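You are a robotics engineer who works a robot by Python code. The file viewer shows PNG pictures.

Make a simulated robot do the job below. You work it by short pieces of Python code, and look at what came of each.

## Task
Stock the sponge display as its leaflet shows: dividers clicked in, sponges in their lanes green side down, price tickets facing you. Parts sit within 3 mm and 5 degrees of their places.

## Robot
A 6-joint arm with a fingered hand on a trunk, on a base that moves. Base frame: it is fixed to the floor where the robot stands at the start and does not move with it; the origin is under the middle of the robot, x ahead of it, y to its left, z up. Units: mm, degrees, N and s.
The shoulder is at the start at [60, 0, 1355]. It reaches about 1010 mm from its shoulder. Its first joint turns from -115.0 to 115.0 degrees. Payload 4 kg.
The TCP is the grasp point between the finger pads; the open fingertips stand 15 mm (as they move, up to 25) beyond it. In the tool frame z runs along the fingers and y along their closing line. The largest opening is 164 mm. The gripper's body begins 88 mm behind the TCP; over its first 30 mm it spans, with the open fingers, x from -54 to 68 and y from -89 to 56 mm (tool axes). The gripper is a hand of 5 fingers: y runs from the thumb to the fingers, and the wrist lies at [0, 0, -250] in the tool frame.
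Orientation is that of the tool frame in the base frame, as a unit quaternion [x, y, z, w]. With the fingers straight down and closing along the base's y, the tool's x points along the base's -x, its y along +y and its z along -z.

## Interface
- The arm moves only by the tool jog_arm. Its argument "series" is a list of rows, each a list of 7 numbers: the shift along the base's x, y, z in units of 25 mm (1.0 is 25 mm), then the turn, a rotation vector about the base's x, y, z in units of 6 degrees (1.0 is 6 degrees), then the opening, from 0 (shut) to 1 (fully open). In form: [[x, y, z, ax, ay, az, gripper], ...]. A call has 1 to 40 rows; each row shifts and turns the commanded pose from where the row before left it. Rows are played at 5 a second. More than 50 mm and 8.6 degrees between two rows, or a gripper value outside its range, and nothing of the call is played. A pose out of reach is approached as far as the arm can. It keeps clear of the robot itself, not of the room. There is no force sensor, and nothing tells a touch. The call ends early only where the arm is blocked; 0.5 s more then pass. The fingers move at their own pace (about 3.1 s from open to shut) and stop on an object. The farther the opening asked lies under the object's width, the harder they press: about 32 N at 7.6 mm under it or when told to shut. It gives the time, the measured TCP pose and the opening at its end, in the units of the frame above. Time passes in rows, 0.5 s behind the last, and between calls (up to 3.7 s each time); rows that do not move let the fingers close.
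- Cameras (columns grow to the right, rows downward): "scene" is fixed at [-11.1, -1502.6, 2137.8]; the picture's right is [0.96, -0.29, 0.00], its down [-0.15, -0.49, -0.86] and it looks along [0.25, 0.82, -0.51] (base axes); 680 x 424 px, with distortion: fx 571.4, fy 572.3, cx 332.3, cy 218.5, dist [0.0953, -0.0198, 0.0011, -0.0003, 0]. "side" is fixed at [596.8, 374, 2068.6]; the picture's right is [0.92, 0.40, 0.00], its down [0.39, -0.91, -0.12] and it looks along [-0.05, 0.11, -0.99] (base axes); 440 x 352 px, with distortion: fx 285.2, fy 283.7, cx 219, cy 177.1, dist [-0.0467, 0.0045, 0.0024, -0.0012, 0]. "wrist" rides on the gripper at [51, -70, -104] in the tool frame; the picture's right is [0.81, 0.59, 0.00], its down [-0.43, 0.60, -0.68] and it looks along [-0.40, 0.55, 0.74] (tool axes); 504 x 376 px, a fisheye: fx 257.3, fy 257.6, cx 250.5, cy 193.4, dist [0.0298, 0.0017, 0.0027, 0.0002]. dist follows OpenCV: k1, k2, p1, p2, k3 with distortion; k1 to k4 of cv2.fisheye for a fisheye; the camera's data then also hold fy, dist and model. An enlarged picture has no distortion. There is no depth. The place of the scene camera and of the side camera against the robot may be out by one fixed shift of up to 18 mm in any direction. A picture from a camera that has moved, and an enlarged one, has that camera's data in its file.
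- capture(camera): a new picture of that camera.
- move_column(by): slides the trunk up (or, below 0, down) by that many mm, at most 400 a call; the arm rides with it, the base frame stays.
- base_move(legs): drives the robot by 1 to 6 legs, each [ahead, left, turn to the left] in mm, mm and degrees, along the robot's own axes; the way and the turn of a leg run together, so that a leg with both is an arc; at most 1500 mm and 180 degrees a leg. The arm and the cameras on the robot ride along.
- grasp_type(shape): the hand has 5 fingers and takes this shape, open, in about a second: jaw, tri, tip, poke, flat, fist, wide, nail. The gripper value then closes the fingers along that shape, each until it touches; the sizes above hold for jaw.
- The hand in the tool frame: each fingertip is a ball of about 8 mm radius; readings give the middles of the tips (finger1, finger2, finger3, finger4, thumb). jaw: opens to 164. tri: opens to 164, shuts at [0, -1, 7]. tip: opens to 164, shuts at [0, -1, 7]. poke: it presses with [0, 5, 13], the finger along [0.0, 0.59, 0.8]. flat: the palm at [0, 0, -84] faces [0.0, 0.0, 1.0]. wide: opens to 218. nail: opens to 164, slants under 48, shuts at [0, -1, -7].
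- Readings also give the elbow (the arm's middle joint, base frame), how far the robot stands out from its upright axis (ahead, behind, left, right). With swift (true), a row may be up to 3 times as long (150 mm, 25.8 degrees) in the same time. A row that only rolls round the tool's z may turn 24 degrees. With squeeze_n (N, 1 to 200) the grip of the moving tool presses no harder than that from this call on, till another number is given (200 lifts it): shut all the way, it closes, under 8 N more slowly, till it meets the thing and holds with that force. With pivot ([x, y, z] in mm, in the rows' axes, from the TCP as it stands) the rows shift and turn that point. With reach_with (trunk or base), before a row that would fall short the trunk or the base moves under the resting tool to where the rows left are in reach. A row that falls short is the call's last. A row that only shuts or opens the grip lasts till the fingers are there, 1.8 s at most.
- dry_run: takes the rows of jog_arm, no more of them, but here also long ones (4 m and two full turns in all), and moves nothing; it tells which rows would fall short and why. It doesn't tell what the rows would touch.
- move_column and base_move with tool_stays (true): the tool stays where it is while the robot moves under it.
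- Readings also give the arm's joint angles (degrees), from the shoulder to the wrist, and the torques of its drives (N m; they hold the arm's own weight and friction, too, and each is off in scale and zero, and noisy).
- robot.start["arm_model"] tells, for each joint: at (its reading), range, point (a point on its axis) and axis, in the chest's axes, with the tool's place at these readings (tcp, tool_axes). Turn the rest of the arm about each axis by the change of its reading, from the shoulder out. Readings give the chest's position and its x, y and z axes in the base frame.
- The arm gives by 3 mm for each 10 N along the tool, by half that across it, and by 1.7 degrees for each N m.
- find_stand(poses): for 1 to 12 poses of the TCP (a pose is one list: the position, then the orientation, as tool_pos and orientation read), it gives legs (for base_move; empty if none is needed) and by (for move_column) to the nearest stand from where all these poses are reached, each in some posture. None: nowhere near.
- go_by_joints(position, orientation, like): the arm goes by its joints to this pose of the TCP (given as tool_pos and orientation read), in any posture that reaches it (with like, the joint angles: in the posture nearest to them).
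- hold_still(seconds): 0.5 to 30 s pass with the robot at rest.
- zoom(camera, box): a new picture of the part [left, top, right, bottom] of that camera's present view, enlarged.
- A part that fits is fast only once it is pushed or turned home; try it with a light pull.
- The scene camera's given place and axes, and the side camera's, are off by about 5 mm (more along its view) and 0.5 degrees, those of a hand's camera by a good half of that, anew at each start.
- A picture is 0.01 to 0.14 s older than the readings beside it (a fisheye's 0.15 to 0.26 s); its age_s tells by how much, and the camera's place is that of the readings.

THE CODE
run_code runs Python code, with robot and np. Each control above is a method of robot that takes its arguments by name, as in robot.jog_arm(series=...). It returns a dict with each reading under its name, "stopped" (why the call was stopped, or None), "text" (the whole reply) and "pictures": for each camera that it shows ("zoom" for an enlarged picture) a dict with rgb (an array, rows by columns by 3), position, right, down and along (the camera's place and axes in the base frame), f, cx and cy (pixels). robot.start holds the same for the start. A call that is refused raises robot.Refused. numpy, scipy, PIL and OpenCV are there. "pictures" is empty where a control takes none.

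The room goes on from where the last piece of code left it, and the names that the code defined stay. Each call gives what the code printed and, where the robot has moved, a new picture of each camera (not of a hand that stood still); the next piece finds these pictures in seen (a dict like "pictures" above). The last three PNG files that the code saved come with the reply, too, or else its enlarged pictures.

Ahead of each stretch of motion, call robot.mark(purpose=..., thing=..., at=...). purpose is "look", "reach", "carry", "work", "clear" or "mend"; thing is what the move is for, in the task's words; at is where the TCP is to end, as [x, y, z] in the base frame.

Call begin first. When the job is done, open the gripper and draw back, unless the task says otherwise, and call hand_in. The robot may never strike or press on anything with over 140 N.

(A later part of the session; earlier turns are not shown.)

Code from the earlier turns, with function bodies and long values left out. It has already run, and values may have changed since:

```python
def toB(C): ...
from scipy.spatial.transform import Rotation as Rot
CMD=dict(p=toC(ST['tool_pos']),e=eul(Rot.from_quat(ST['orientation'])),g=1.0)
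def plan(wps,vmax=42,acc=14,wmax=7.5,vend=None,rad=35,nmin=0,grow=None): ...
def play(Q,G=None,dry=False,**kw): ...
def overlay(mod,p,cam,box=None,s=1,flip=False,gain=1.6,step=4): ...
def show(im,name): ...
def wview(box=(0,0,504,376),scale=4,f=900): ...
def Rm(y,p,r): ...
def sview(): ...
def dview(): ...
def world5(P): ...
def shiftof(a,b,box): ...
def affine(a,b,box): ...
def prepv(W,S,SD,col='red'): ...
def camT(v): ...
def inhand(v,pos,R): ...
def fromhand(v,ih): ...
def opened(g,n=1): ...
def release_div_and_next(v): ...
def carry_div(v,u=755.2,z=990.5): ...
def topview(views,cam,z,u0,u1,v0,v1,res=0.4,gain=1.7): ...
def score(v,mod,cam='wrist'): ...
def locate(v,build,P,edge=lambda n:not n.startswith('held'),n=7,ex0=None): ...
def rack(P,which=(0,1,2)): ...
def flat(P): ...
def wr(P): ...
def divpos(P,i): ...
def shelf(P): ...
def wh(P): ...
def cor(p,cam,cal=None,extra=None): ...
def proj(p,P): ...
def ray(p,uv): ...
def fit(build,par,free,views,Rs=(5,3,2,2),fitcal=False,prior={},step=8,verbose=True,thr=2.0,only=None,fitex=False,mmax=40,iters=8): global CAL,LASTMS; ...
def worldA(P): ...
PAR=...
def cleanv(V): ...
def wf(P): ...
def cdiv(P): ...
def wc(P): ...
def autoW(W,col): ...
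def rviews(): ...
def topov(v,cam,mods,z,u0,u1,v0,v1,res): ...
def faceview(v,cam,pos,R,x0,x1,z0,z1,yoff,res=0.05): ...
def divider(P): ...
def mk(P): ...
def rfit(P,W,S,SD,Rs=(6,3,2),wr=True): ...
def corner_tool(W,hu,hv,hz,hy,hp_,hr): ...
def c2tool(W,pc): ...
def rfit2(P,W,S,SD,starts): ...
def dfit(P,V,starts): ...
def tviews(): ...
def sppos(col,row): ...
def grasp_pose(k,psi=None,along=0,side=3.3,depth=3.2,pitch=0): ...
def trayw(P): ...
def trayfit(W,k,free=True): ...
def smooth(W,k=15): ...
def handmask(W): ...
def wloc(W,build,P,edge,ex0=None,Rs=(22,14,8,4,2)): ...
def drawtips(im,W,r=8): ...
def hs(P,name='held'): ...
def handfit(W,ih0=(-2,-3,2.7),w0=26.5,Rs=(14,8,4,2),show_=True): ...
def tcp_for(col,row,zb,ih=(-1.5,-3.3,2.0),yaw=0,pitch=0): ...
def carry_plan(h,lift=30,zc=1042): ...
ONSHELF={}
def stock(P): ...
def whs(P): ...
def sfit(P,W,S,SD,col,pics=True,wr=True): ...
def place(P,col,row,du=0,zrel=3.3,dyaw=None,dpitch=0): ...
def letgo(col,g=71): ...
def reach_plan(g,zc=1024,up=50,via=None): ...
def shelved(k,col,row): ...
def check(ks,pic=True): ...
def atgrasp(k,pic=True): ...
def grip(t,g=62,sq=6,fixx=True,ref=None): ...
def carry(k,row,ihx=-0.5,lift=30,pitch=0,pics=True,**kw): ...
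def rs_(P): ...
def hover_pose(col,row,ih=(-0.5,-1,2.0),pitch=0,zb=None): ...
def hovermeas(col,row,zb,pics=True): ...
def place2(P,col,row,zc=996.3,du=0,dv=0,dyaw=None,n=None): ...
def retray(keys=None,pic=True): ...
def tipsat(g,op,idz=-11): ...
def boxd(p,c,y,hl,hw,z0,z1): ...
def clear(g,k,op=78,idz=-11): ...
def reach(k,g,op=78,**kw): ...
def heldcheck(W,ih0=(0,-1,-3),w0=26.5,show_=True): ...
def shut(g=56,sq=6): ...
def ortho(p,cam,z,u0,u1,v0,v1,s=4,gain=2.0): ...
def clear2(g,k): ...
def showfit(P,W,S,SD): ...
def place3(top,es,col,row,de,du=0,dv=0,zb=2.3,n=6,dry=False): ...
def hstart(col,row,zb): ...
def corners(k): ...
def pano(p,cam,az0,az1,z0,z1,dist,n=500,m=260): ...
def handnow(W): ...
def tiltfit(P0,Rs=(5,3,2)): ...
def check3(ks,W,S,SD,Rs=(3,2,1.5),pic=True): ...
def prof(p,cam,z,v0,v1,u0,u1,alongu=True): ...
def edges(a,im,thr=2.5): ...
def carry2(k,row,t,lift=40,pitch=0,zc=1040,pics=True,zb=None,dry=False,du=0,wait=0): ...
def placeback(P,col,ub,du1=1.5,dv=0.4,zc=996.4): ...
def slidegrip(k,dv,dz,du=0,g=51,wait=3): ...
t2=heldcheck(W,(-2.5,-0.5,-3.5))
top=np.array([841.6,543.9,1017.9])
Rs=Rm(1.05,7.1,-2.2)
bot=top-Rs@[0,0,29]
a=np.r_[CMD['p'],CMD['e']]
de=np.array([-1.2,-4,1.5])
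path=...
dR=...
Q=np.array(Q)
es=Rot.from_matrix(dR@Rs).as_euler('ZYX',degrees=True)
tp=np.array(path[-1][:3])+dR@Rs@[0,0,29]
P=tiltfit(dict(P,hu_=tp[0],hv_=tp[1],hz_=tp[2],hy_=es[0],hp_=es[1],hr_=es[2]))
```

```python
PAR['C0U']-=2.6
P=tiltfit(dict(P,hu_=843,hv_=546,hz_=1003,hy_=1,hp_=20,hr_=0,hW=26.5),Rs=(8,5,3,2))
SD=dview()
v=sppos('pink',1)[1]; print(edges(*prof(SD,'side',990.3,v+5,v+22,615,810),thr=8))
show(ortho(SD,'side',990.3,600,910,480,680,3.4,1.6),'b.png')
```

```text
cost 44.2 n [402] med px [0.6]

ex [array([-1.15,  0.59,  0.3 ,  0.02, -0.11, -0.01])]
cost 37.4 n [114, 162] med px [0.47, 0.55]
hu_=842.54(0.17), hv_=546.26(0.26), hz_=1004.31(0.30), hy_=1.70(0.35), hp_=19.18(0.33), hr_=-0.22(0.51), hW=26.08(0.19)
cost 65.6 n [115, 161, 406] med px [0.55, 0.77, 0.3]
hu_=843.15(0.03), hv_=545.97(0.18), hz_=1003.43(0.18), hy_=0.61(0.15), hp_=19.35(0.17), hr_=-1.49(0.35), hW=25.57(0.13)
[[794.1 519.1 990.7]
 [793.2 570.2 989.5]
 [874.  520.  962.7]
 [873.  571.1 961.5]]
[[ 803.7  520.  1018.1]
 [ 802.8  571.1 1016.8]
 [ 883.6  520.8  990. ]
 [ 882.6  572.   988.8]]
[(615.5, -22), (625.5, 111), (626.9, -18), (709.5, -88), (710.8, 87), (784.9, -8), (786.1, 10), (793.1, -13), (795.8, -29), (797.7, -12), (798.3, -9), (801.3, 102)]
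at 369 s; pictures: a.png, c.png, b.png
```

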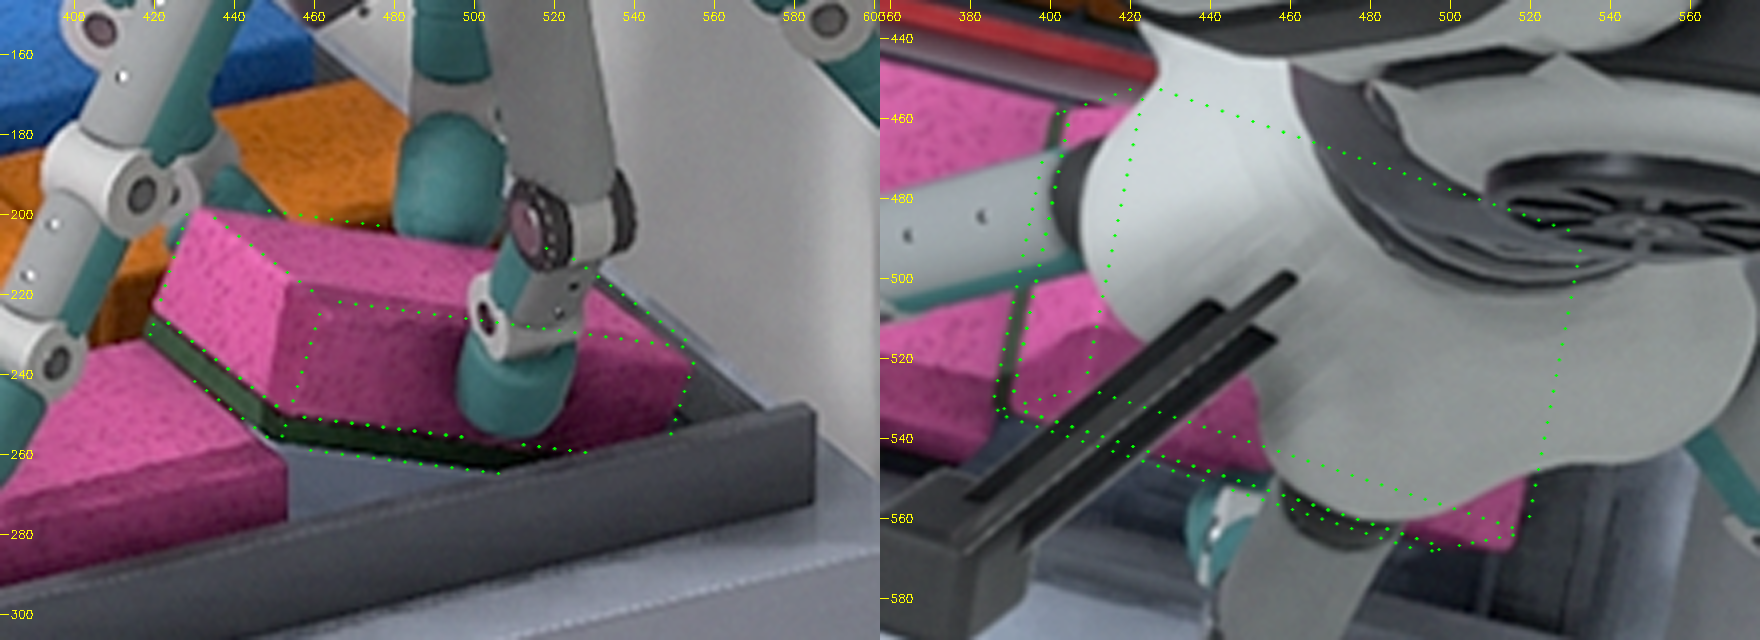

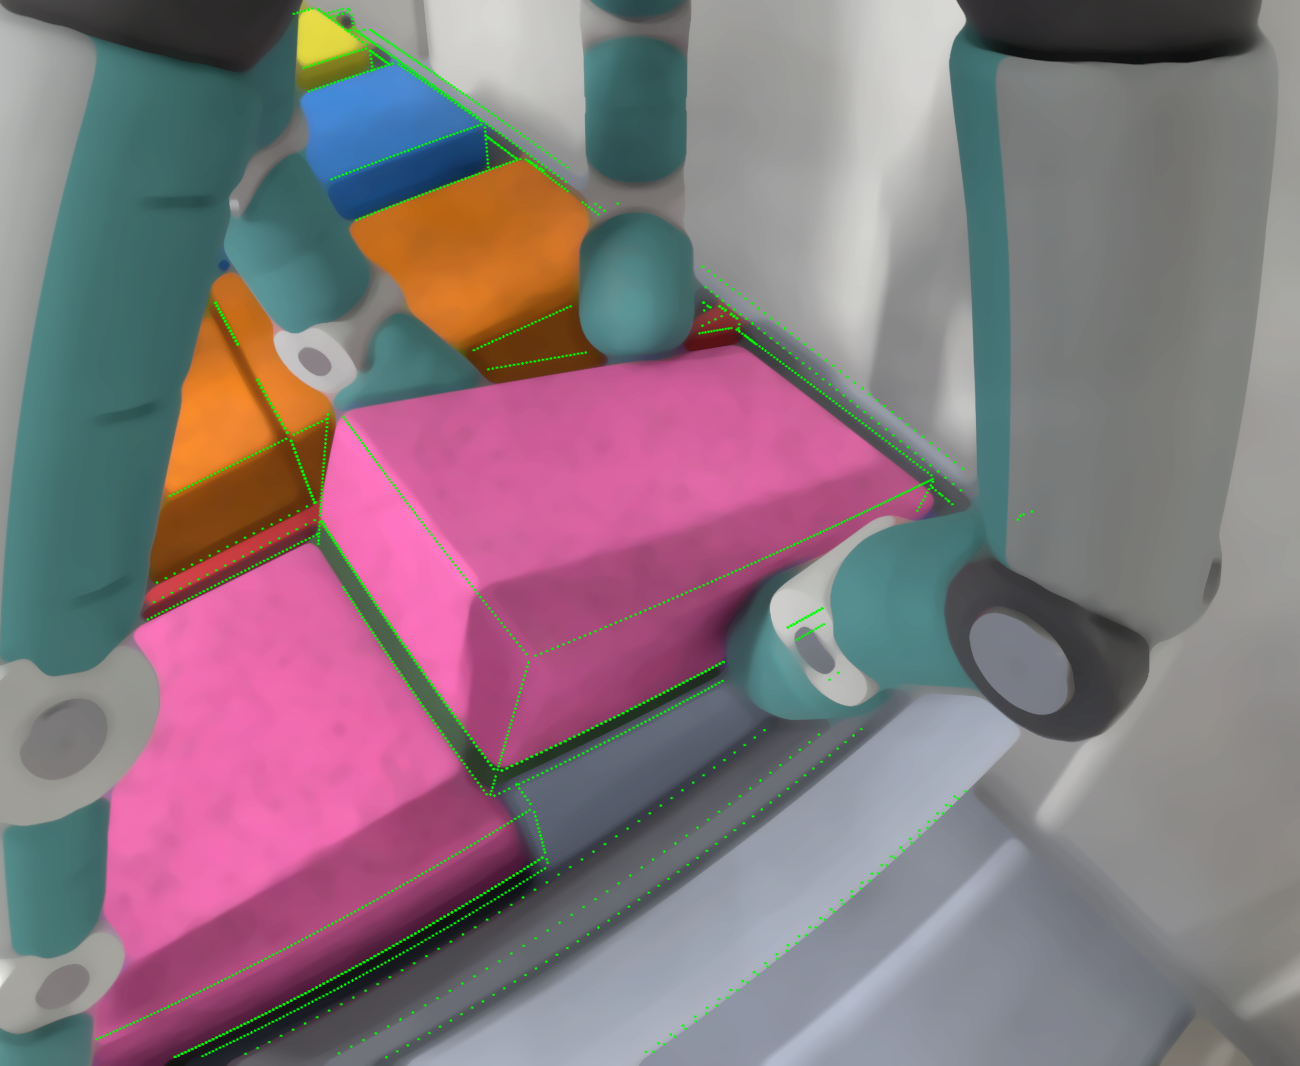

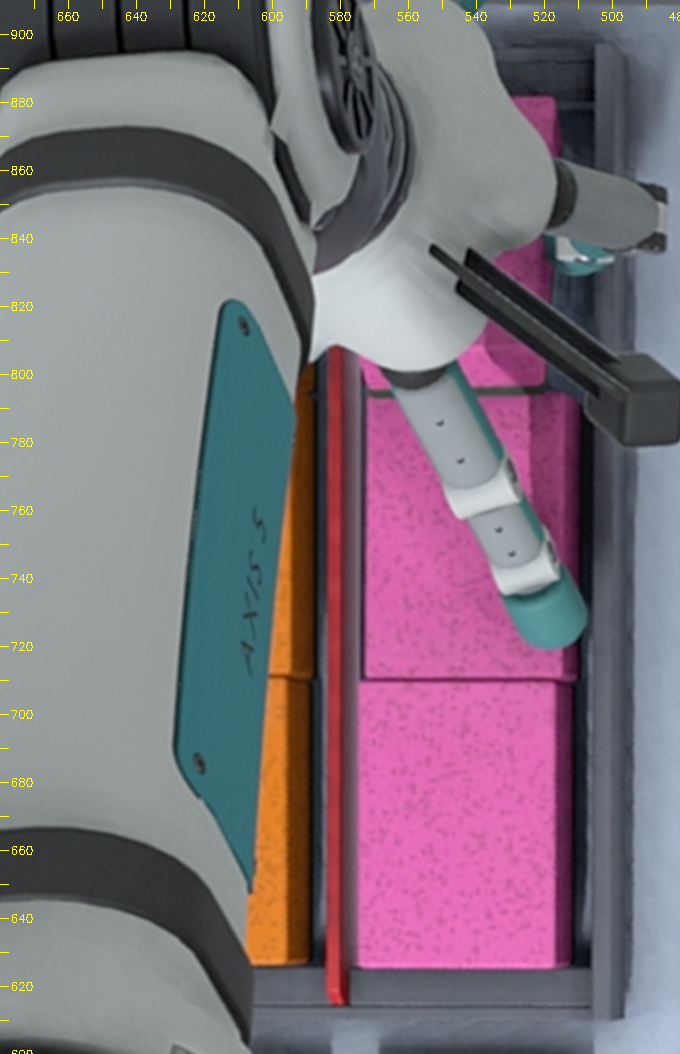

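```python
a=np.r_[CMD['p'],CMD['e']]
Q=np.array([a+[1.5,0,3.5,0,0,0],a+[3.2,0,5.6,-.5,0,0],a+[6,0,6,-1.3,0,0],a+[7.7,0,5.6,-1.7,0,0],a+[7.9,0,5.4,-1.7,0,0]])
robot.mark(purpose='mend',thing='pink sponge',at=toB(Q[-1,:3]).tolist()); r=play(Q)
P=tiltfit(dict(P,hu_=849,hz_=1005,hy_=-.6),Rs=(6,4,3,2))
```

```text
t 370.4 stop None C [ 844.9  545.8 1005.5] rot(cart zyx) [-3.02, -2.49, 1.47] open 49.5
 tips [[104.6, -34.7, -3.4], [19.1, 27.2, 6.7], [-18.5, 26.9, 7.6], [-106.9, -33.5, -5.5], [-0.9, -34.4, 6.9]]
 j [-15.2, 48.4, 0.0, 72.3, 1.3, 56.4, -81.5] tq [0.2, -28.77, -0.05, -10.43, 0.03, -0.21, -0.35] chest [41.5, 492.8, 1226.0]
 rows 5 cmd [ 844.7  548.9 1004.7] [-2.75, -2.5, 1.5] meas-cmd [ 0.2 -3.1  0.8]
cost 44.9 n [377] med px [0.69]

ex [array([-0.47, -0.49, -0.35,  0.01, -0.11, -0.05])]
cost 41.7 n [125, 148] med px [0.38, 0.85]
hu_=848.86(0.20), hv_=545.74(0.26), hz_=1004.23(0.28), hy_=-0.36(0.36), hp_=20.58(0.33), hr_=0.84(0.50), hW=23.04(0.18)
cost 95.9 n [124, 149, 553] med px [0.55, 0.68, 0.31]
hu_=849.59(0.03), hv_=545.67(0.13), hz_=1003.43(0.14), hy_=-0.85(0.12), hp_=20.61(0.13), hr_=1.06(0.21), hW=22.63(0.07)
[[799.3 524.3 990.8]
 [800.3 569.6 991.6]
 [878.5 523.2 961. ]
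 [879.5 568.4 961.8]]
[[ 809.5  523.6 1017.9]
 [ 810.5  568.9 1018.7]
 [ 888.7  522.5  988.1]
 [ 889.7  567.7  988.9]]
at 370 s; pictures: scene, wrist, side, a.png, c.png
```

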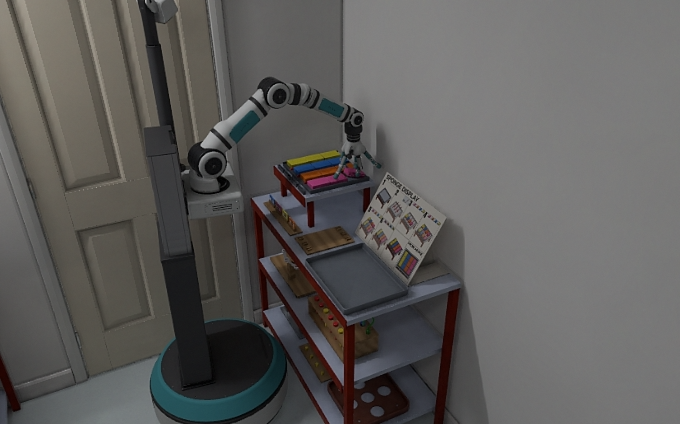

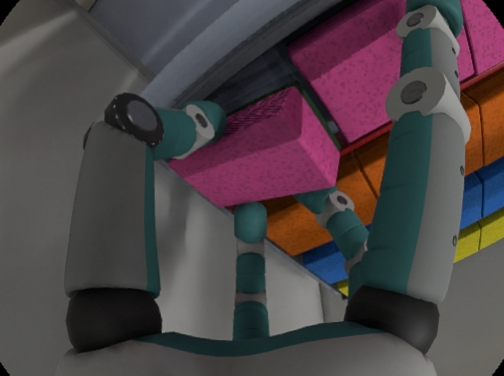

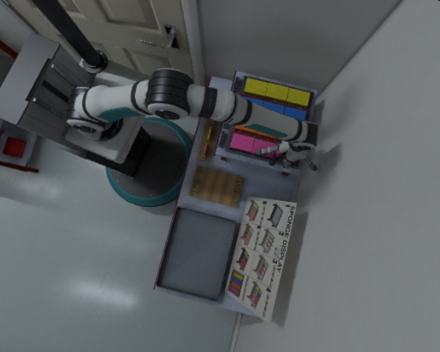

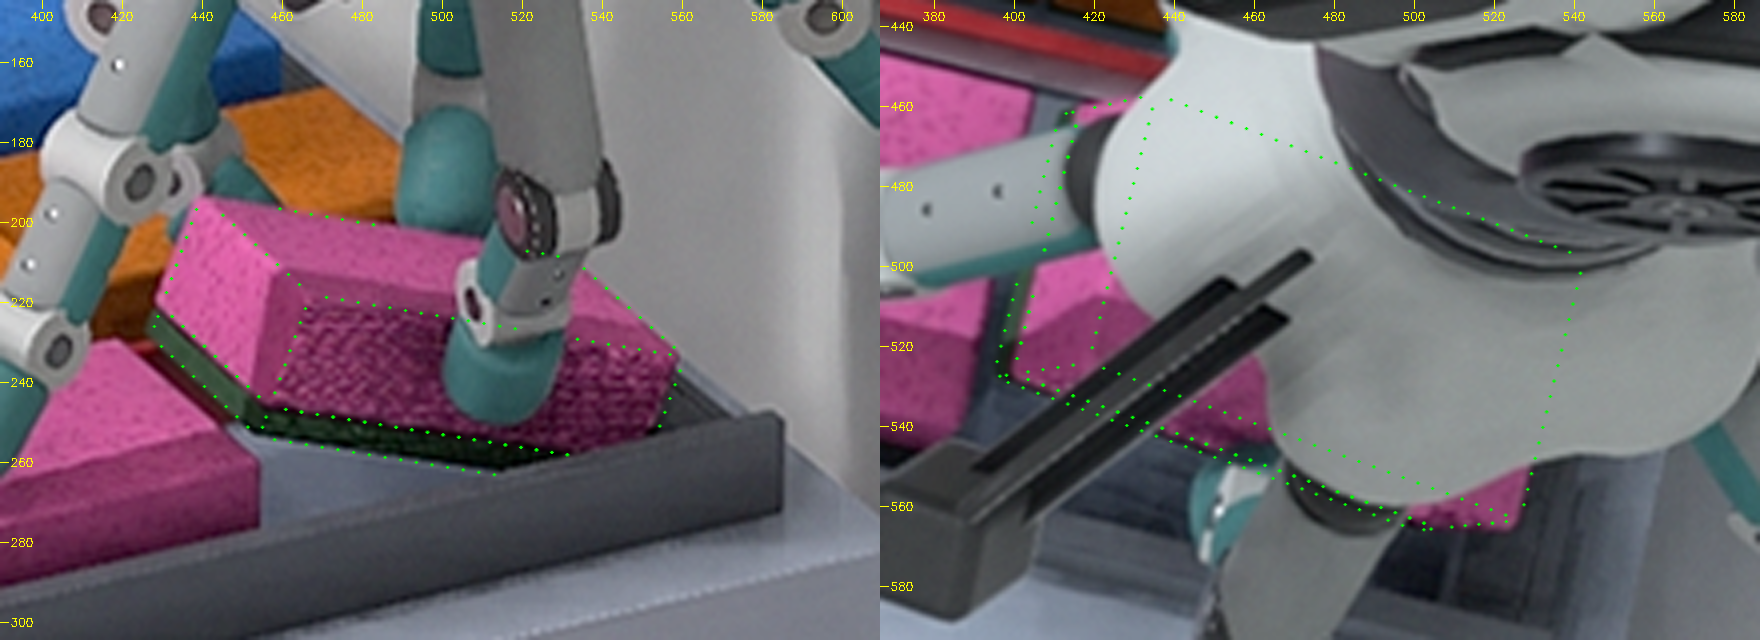

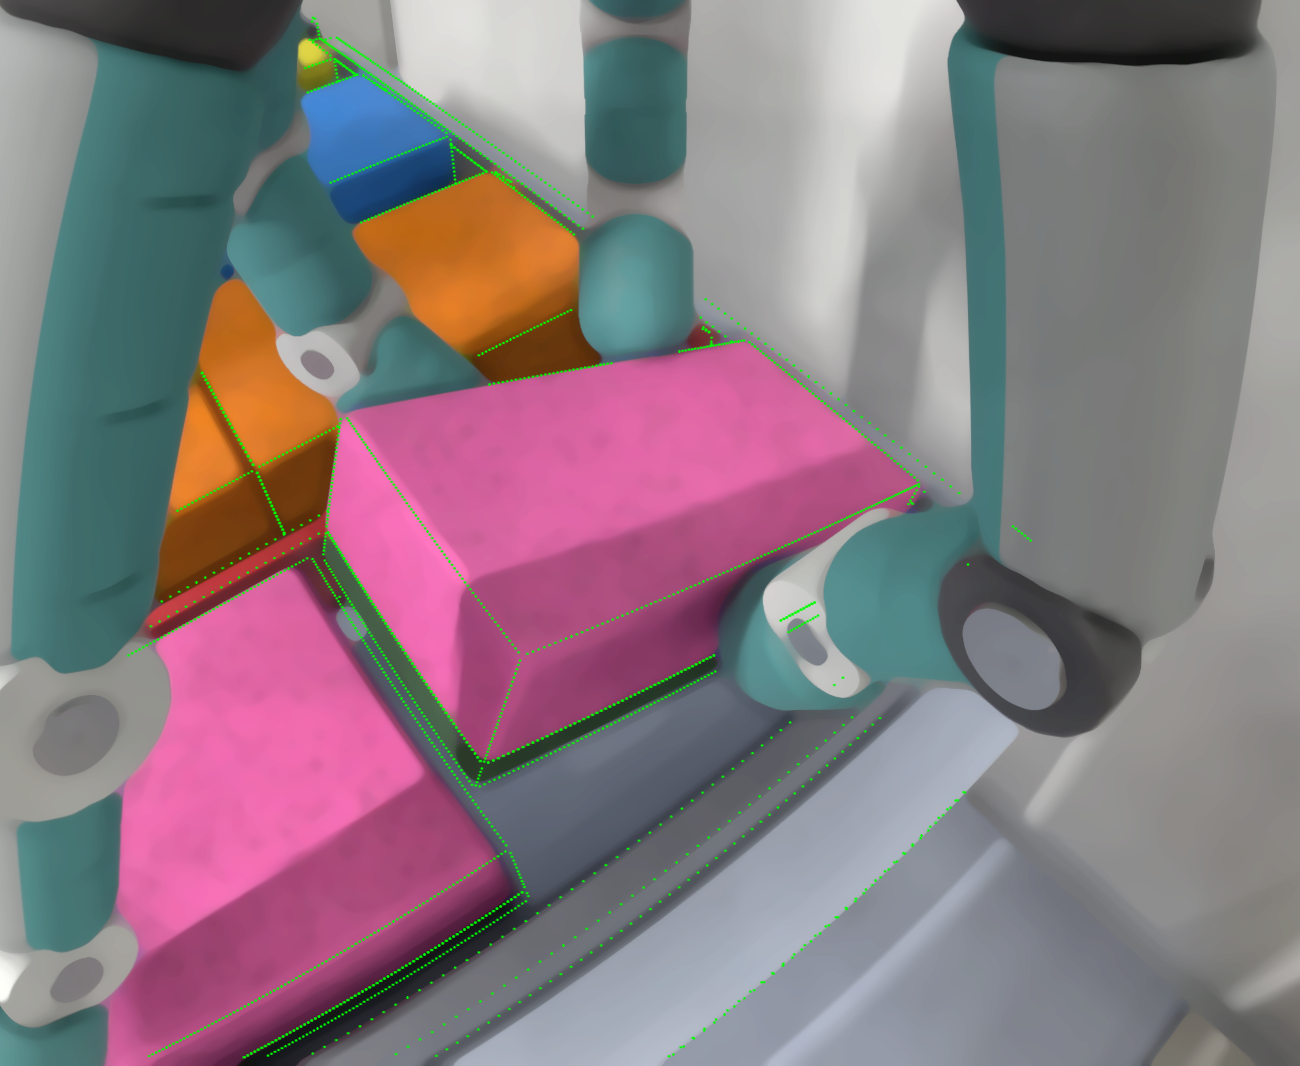

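```python
r=letgo('pink',g=71)
shelved('D0','pink',2); PAR['D0U']-=3
W=smooth(wview()); S,SD=sview(),dview()
check3(['D0','C0'],W,S,SD,Rs=(4,3,2))
show(overlay(stock(PAR),S,'scene',(300,100,640,360),3.5),'a.png')
show(np.hstack([ortho(SD,'side',990.3,600,910,480,680,3.2,1.6),ortho(W,'wrist',990.3,600,910,480,680,3.2,1.6)]),'b.png')
```

```text
t 372.1 stop None C [ 844.9  545.9 1005.5] rot(cart zyx) [-3.02, -2.49, 1.47] open 69.4
 tips [[113.1, -37.7, -10.4], [25.7, 34.4, 7.3], [-24.6, 35.2, 7.2], [-107.5, -35.6, -6.1], [1.0, -43.0, 6.8]]
 j [-15.3, 48.4, 0.0, 72.3, 1.3, 56.4, -81.5] tq [0.23, -28.34, 0.02, -10.49, 0.08, -0.12, -0.34] chest [41.5, 492.8, 1226.0]
 rows 1 cmd [ 844.7  548.9 1004.7] [-2.75, -2.5, 1.5] meas-cmd [ 0.2 -3.   0.8]
cost 45.7 n [379] med px [0.72]

ex [array([-0.07, -0.16, -0.61,  0.05, -0.2 , -0.07])]
D0 ('pink', 2) du -3.1 dv -0.9 dyaw 0.9
C0 ('pink', 1) du -1.7 dv -1.3 dyaw 0.2
at 372 s; pictures: scene, wrist, side, c.png, a.png, b.png
```

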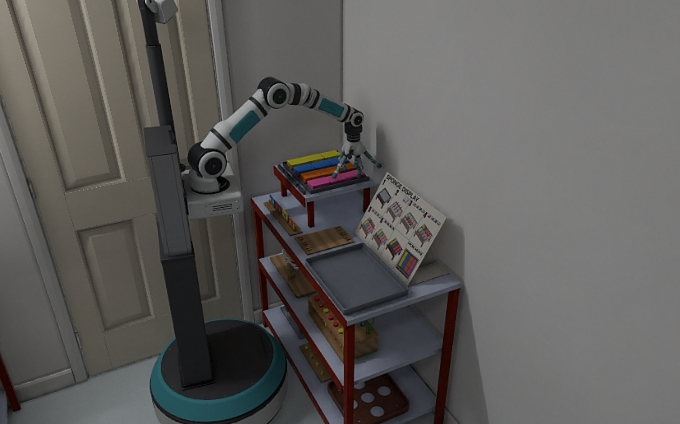

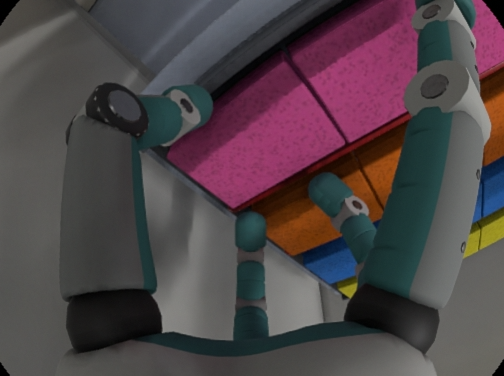

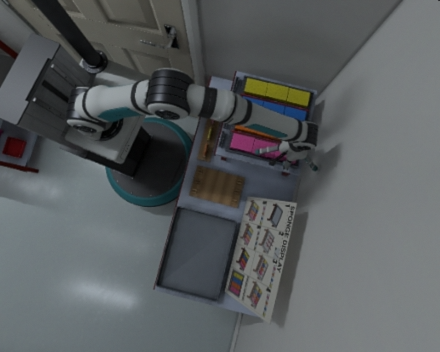

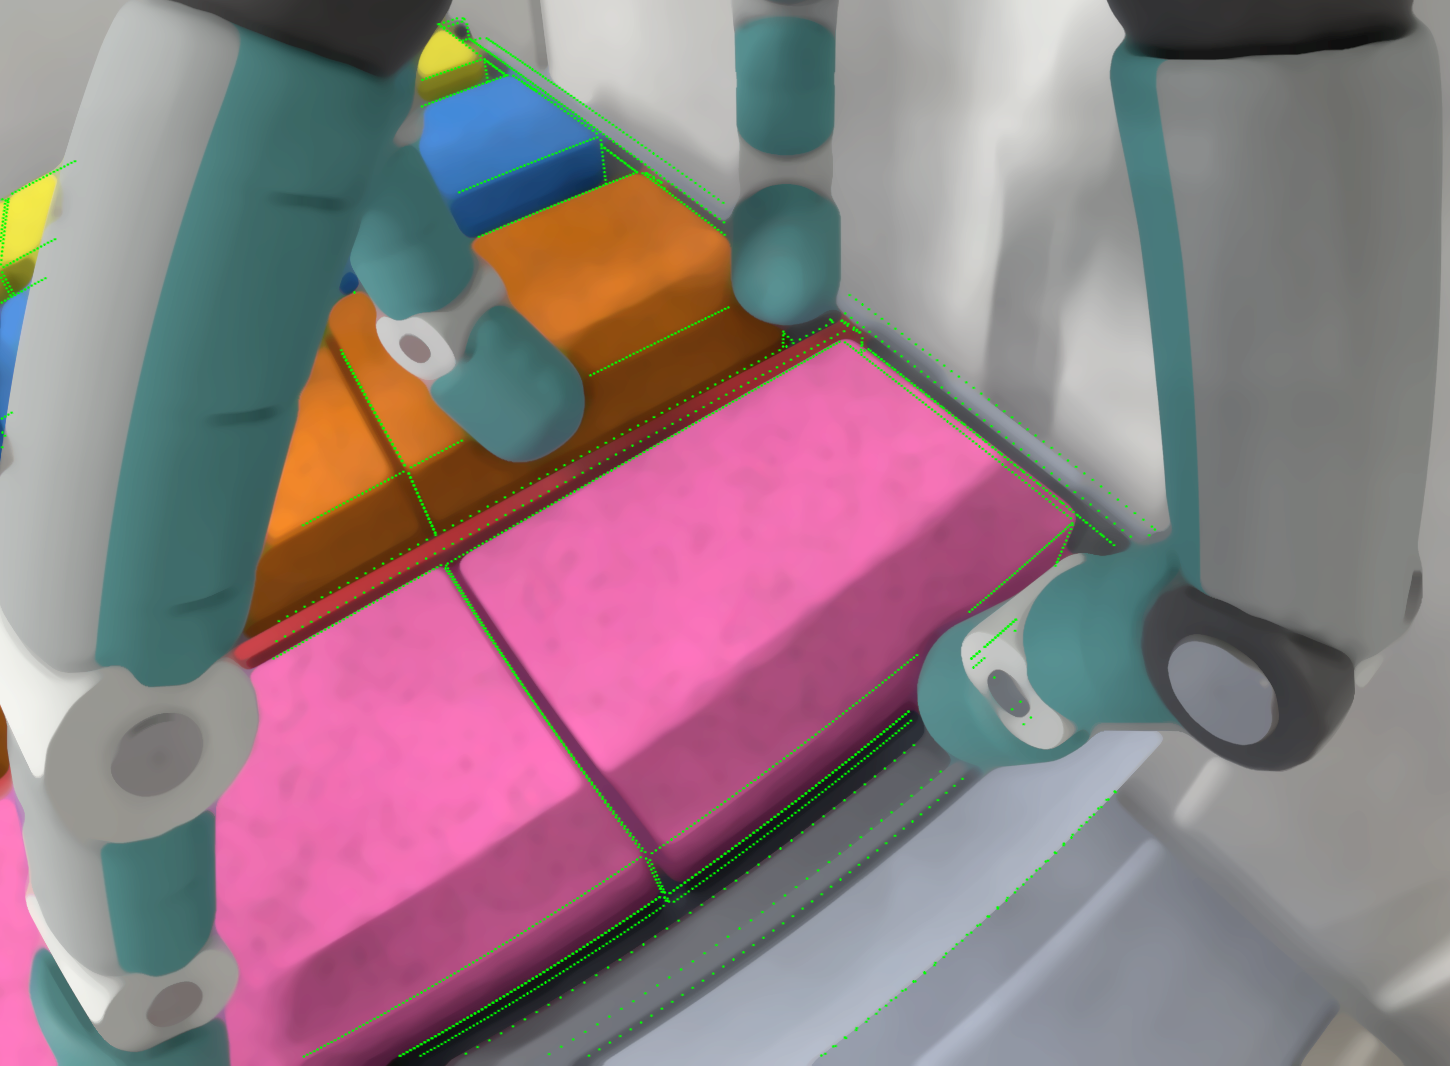

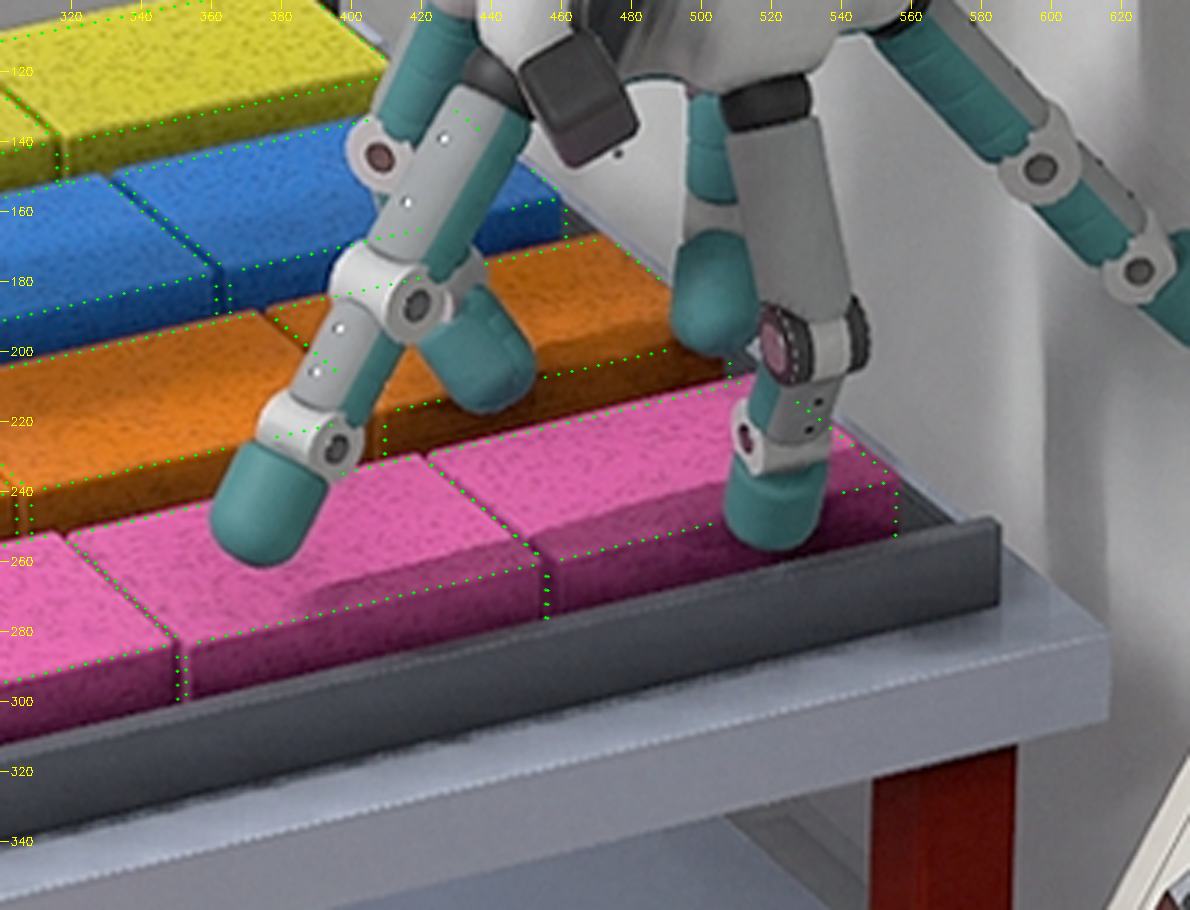

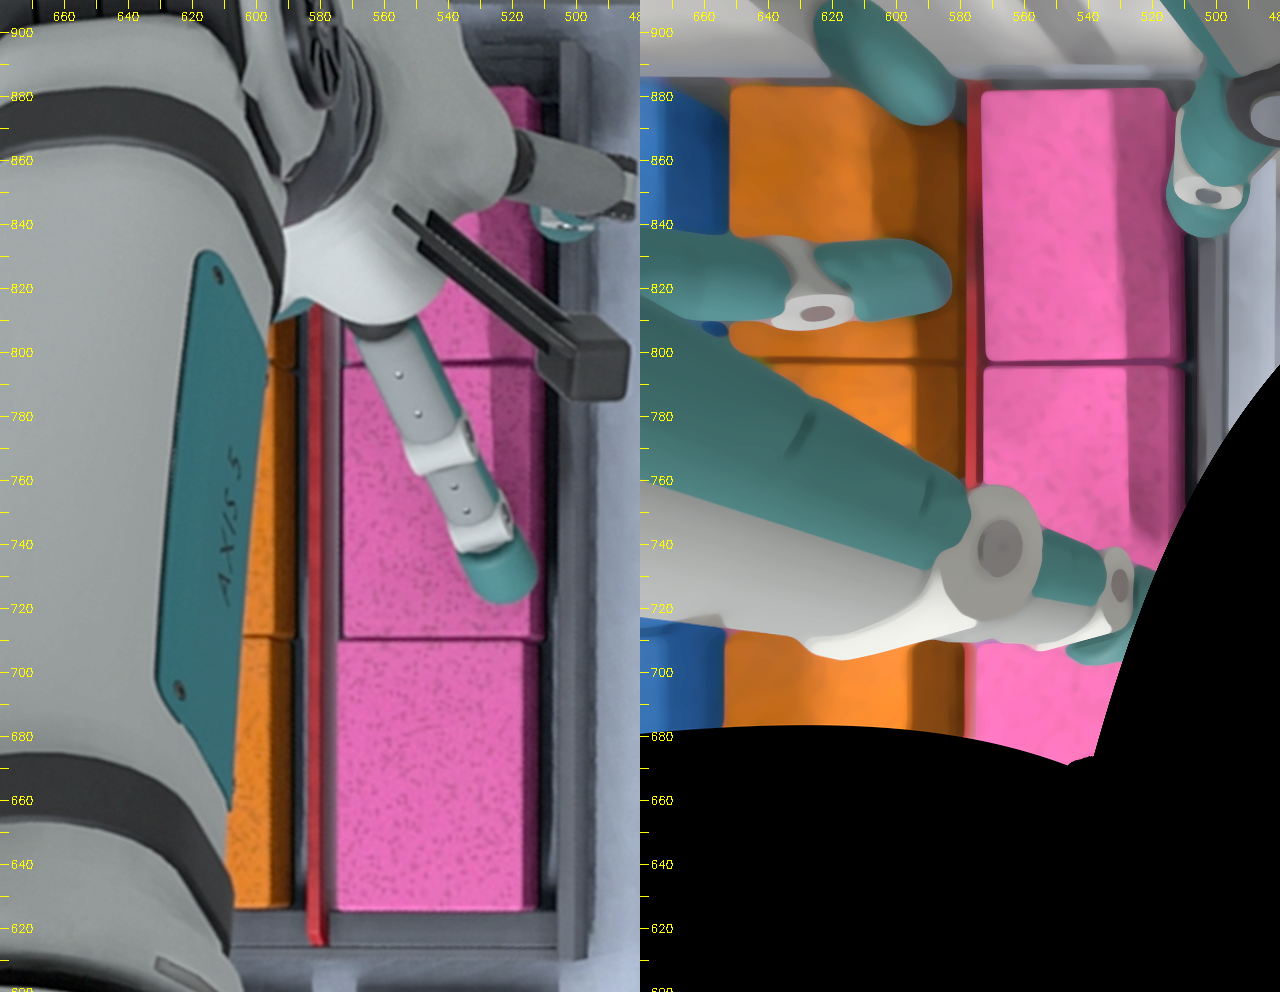

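```python
def meas_sp(k,p,cam,verbose=False):
    col,row=ONSHELF[k]; t=sppos(col,row); out={}
    def near(E,x,w=4):
        c=[e for e in E if abs(e[0]-x)<w]; return max(c,key=lambda e:abs(e[1])) if c else (np.nan,0)
    res=[]
    for du in(-25,25):
        E=edges(*prof(p,cam,990.3,t[0]+du-10,t[0]+du+10,t[1]-36,t[1]+36,alongu=False),thr=3); res.append((near(E,t[1]+29.5),near(E,t[1]-28)))
    E=edges(*prof(p,cam,990.3,t[1]-15,t[1]+15,t[0]-50,t[0]+50),thr=8)
    n=[e for e in E if e[1]>0 and abs(e[0]-t[0]+43)<4]; f=[e for e in E if e[1]<0 and abs(e[0]-t[0]-42)<4]
    n=max(n,key=lambda e:e[1])[0] if n else np.nan; f=min(f,key=lambda e:e[1])[0] if f else np.nan
    L=[r[0][0]-t[1] for r in res]; R=[r[1][0]-t[1] for r in res]
    print('%s %-6s %d  du %5.1f (len %.1f)  left %s right %s  dv %5.1f  yaw %4.1f'%(k,col,row,(n+f)/2-t[0],f-n,np.round(L,1),np.round(R,1),(np.mean(L)+np.mean(R))/2,np.degrees((L[1]-L[0])/50)))
SD=dview()
for k in ['C1','D1','E0','A1','E1','B0','F1','C0']: meas_sp(k,SD,'side')
print('dividers/walls at their top height')
for u in (640,755,870): print(u,edges(*prof(SD,'side',981.5,u-8,u+8,730,835,alongu=False),thr=12))
print(PAR['dv'],PAR['pitch'],PAR['Wi'],PAR['wt'],PAR['hw'])
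show(ortho(SD,'side',990.3,570,910,480,845,3,1.6),'b.png')
```

```text
C1 yellow 0  du  -1.4 (len 84.1)  left [30.  29.9] right [-28.3 -28.1]  dv   0.9  yaw -0.1
D1 yellow 1  du  -1.7 (len 84.4)  left [31.6 31.8] right [-26.3 -26.1]  dv   2.7  yaw  0.2
E0 yellow 2  du  -0.7 (len 85.1)  left [31.3 31.4] right [-26.8 -26.7]  dv   2.3  yaw  0.1
A1 blue   0  du   nan (len nan)  left [28.6 28.8] right [nan nan]  dv   nan  yaw  0.2
E1 blue   1  du  -0.7 (len 84.4)  left [29.3 29.7] right [nan nan]  dv   nan  yaw  0.5
B0 blue   2  du   0.8 (len 85.0)  left [30.  30.1] right [nan nan]  dv   nan  yaw  0.1
F1 pink   0  du  -1.6 (len 84.1)  left [29.2 29.1] right [-28.8 -28.9]  dv   0.2  yaw -0.1
C0 pink   1  du  -1.9 (len 84.2)  left [27.4 27.4] right [-30.9 -30.9]  dv  -1.8  yaw  0.0
dividers/walls at their top height
640 [(735.1, -63), (739.9, 37), (743.8, -37), (744.6, -39), (747.2, 41), (756.8, 60), (815.5, -124), (818.3, 53), (823.8, 61), (833.5, -46)]
755 [(735.7, -63), (739.8, 32), (743.3, 28), (746.4, -58), (748.7, 37), (758.6, 42), (815.6, 18), (817.1, -132), (818.5, 56), (823.7, 56), (833.5, -48)]
870 [(736.1, -73), (738.2, -13), (739.5, 38), (743.3, 27), (745.7, -50), (747.9, 37), (755.0, 14), (757.9, 46), (814.9, 17), (816.4, -129), (818.1, 61), (823.5, 55), (833.4, -48)]
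663.1379482227441 78.46586701307842 155.12819707531293 5.716702390801217 19.760414978767624
at 372 s; pictures: b.png
```

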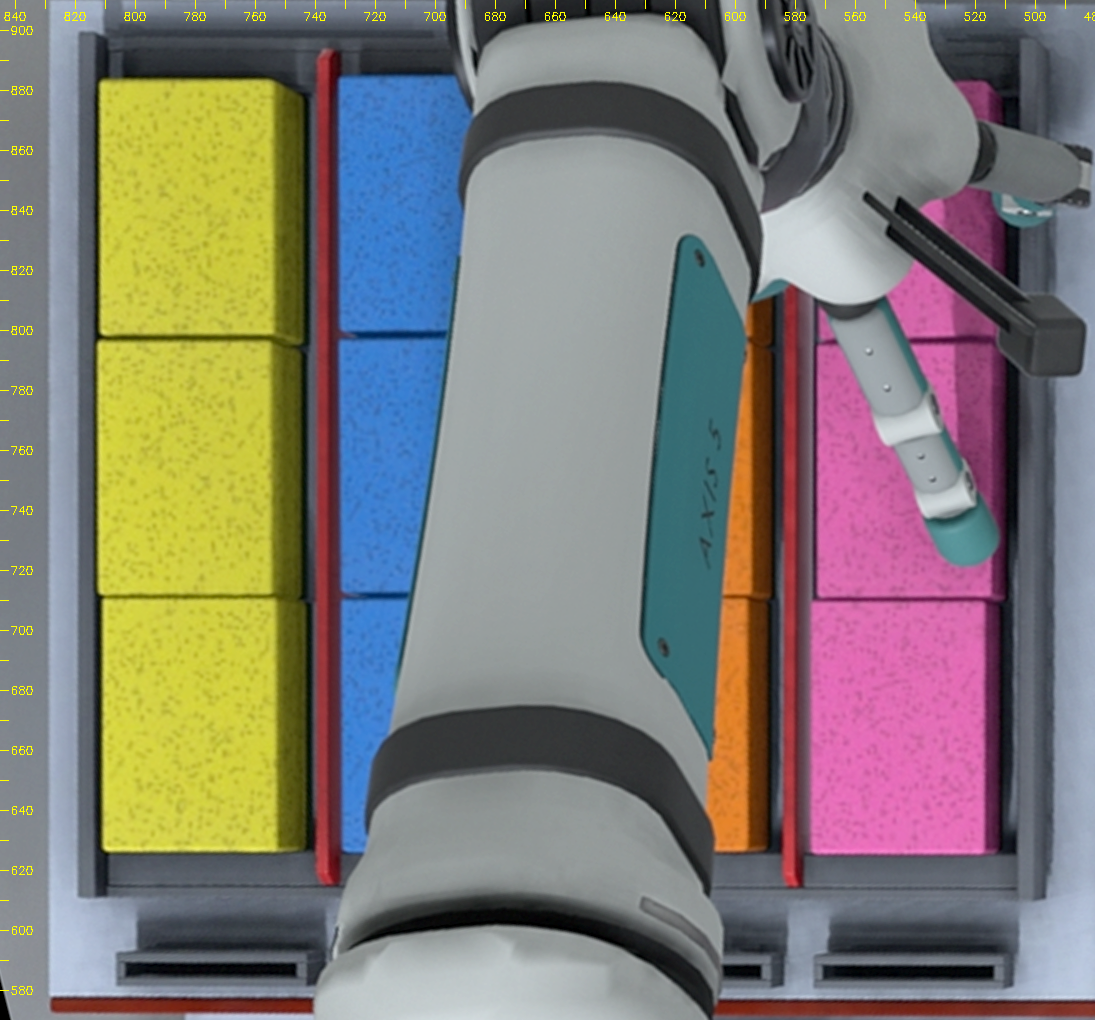

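```python
Q=plan([(828,548,1011,-1.5,-1.5,3),(765,547,1011,0,0,6),(751.3,547,1001.2,0,0,6)],vmax=30,acc=10,vend=5,rad=[10,12])
Q=np.vstack([Q,[751.8,548.4,1001,0,0,6],[752.8,549.7,1001,0,0,6],[754,550.7,1001,0,0,6],[754.5,551.05,1001,0,0,6]]); print(np.round(Q,1))
robot.mark(purpose='mend',thing='pink sponge',at=toB(Q[-1,:3]).tolist()); r=play(Q)
W=smooth(wview()); S,SD=sview(),dview(); PAR['C0V']=545.3; PAR['C0U']=754; PAR['D0U']=840
for k,dv in (('D1',2.7),('E0',2.3)): PAR[k+'V']=sppos(*ONSHELF[k])[1]+dv; PAR[k+'Y']=0
PAR['sW']=28.9
check3(['D0','C0','F1'],W,S,SD)
for k in ['F1','C0','D0']: meas_sp(k,SD,'side'); meas_sp(k,W,'wrist')
show(np.hstack([ortho(SD,'side',990.3,600,910,480,680,3.2,1.6),ortho(W,'wrist',990.3,600,910,480,680,3.2,1.6)]),'b.png')
```

```text
[[ 838.6  548.6 1007.    -2.3   -2.1    2. ]
 [ 824.8  548.  1010.6   -1.5   -1.5    3.1]
 [ 803.9  547.6 1011.    -0.9   -0.9    4.1]
 [ 785.2  547.3 1011.    -0.5   -0.5    5. ]
 [ 770.3  547.1 1010.5   -0.1   -0.1    5.7]
 [ 759.8  547.  1007.2   -0.    -0.     6. ]
 [ 754.   547.  1003.1    0.     0.     6. ]
 [ 751.3  547.  1001.2    0.     0.     6. ]
 [ 751.8  548.4 1001.     0.     0.     6. ]
 [ 752.8  549.7 1001.     0.     0.     6. ]
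 [ 754.   550.7 1001.     0.     0.     6. ]
 [ 754.5  551.  1001.     0.     0.     6. ]]
t 375.0 stop None C [ 754.2  547.4 1001.9] rot(cart zyx) [-0.1, 0.09, 5.99] open 69.0
 tips [[112.0, -35.8, -10.3], [25.7, 34.4, 7.3], [-24.6, 35.2, 7.2], [-112.9, -35.7, -11.3], [1.0, -43.0, 6.8]]
 j [-14.3, 37.1, 0.0, 93.2, 7.8, 49.4, -89.7] tq [0.71, -24.18, 0.18, -9.69, 0.18, -0.01, -0.38] chest [41.0, 492.6, 1226.0]
 rows 12 cmd [ 754.5  551.  1001. ] [0.0, 0.0, 6.0] meas-cmd [-0.3 -3.6  0.9]
cost 69.8 n [564] med px [0.74]

ex [array([-0.19,  1.73, -0.77,  0.13,  0.17, -0.13])]
D0 ('pink', 2) du -2.4 dv -0.5 dyaw 1.4
C0 ('pink', 1) du -1.2 dv -0.3 dyaw 0.3
F1 ('pink', 0) du -1.7 dv 0.6 dyaw 0.3
F1 pink   0  du  -1.6 (len 84.2)  left [29.1 29.1] right [-30.4 -29.2]  dv  -0.3  yaw  0.0
F1 pink   0  du   nan (len nan)  left [27.7 29.5] right [-28.8 -28.8]  dv  -0.1  yaw  2.1
C0 pink   1  du   nan (len nan)  left [26.2 29. ] right [-30.1 -29.9]  dv  -1.2  yaw  3.2
C0 pink   1  du  -1.1 (len 84.4)  left [28.4 28.6] right [-29.8 -30.6]  dv  -0.9  yaw  0.2
D0 pink   2  du   nan (len nan)  left [28.1 28.7] right [-30.9 -31.8]  dv  -1.5  yaw  0.7
D0 pink   2  du   nan (len nan)  left [27.8 32.2] right [-31.7   nan]  dv   nan  yaw  5.0
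at 375 s; pictures: scene, wrist, side, c.png, b.png
```

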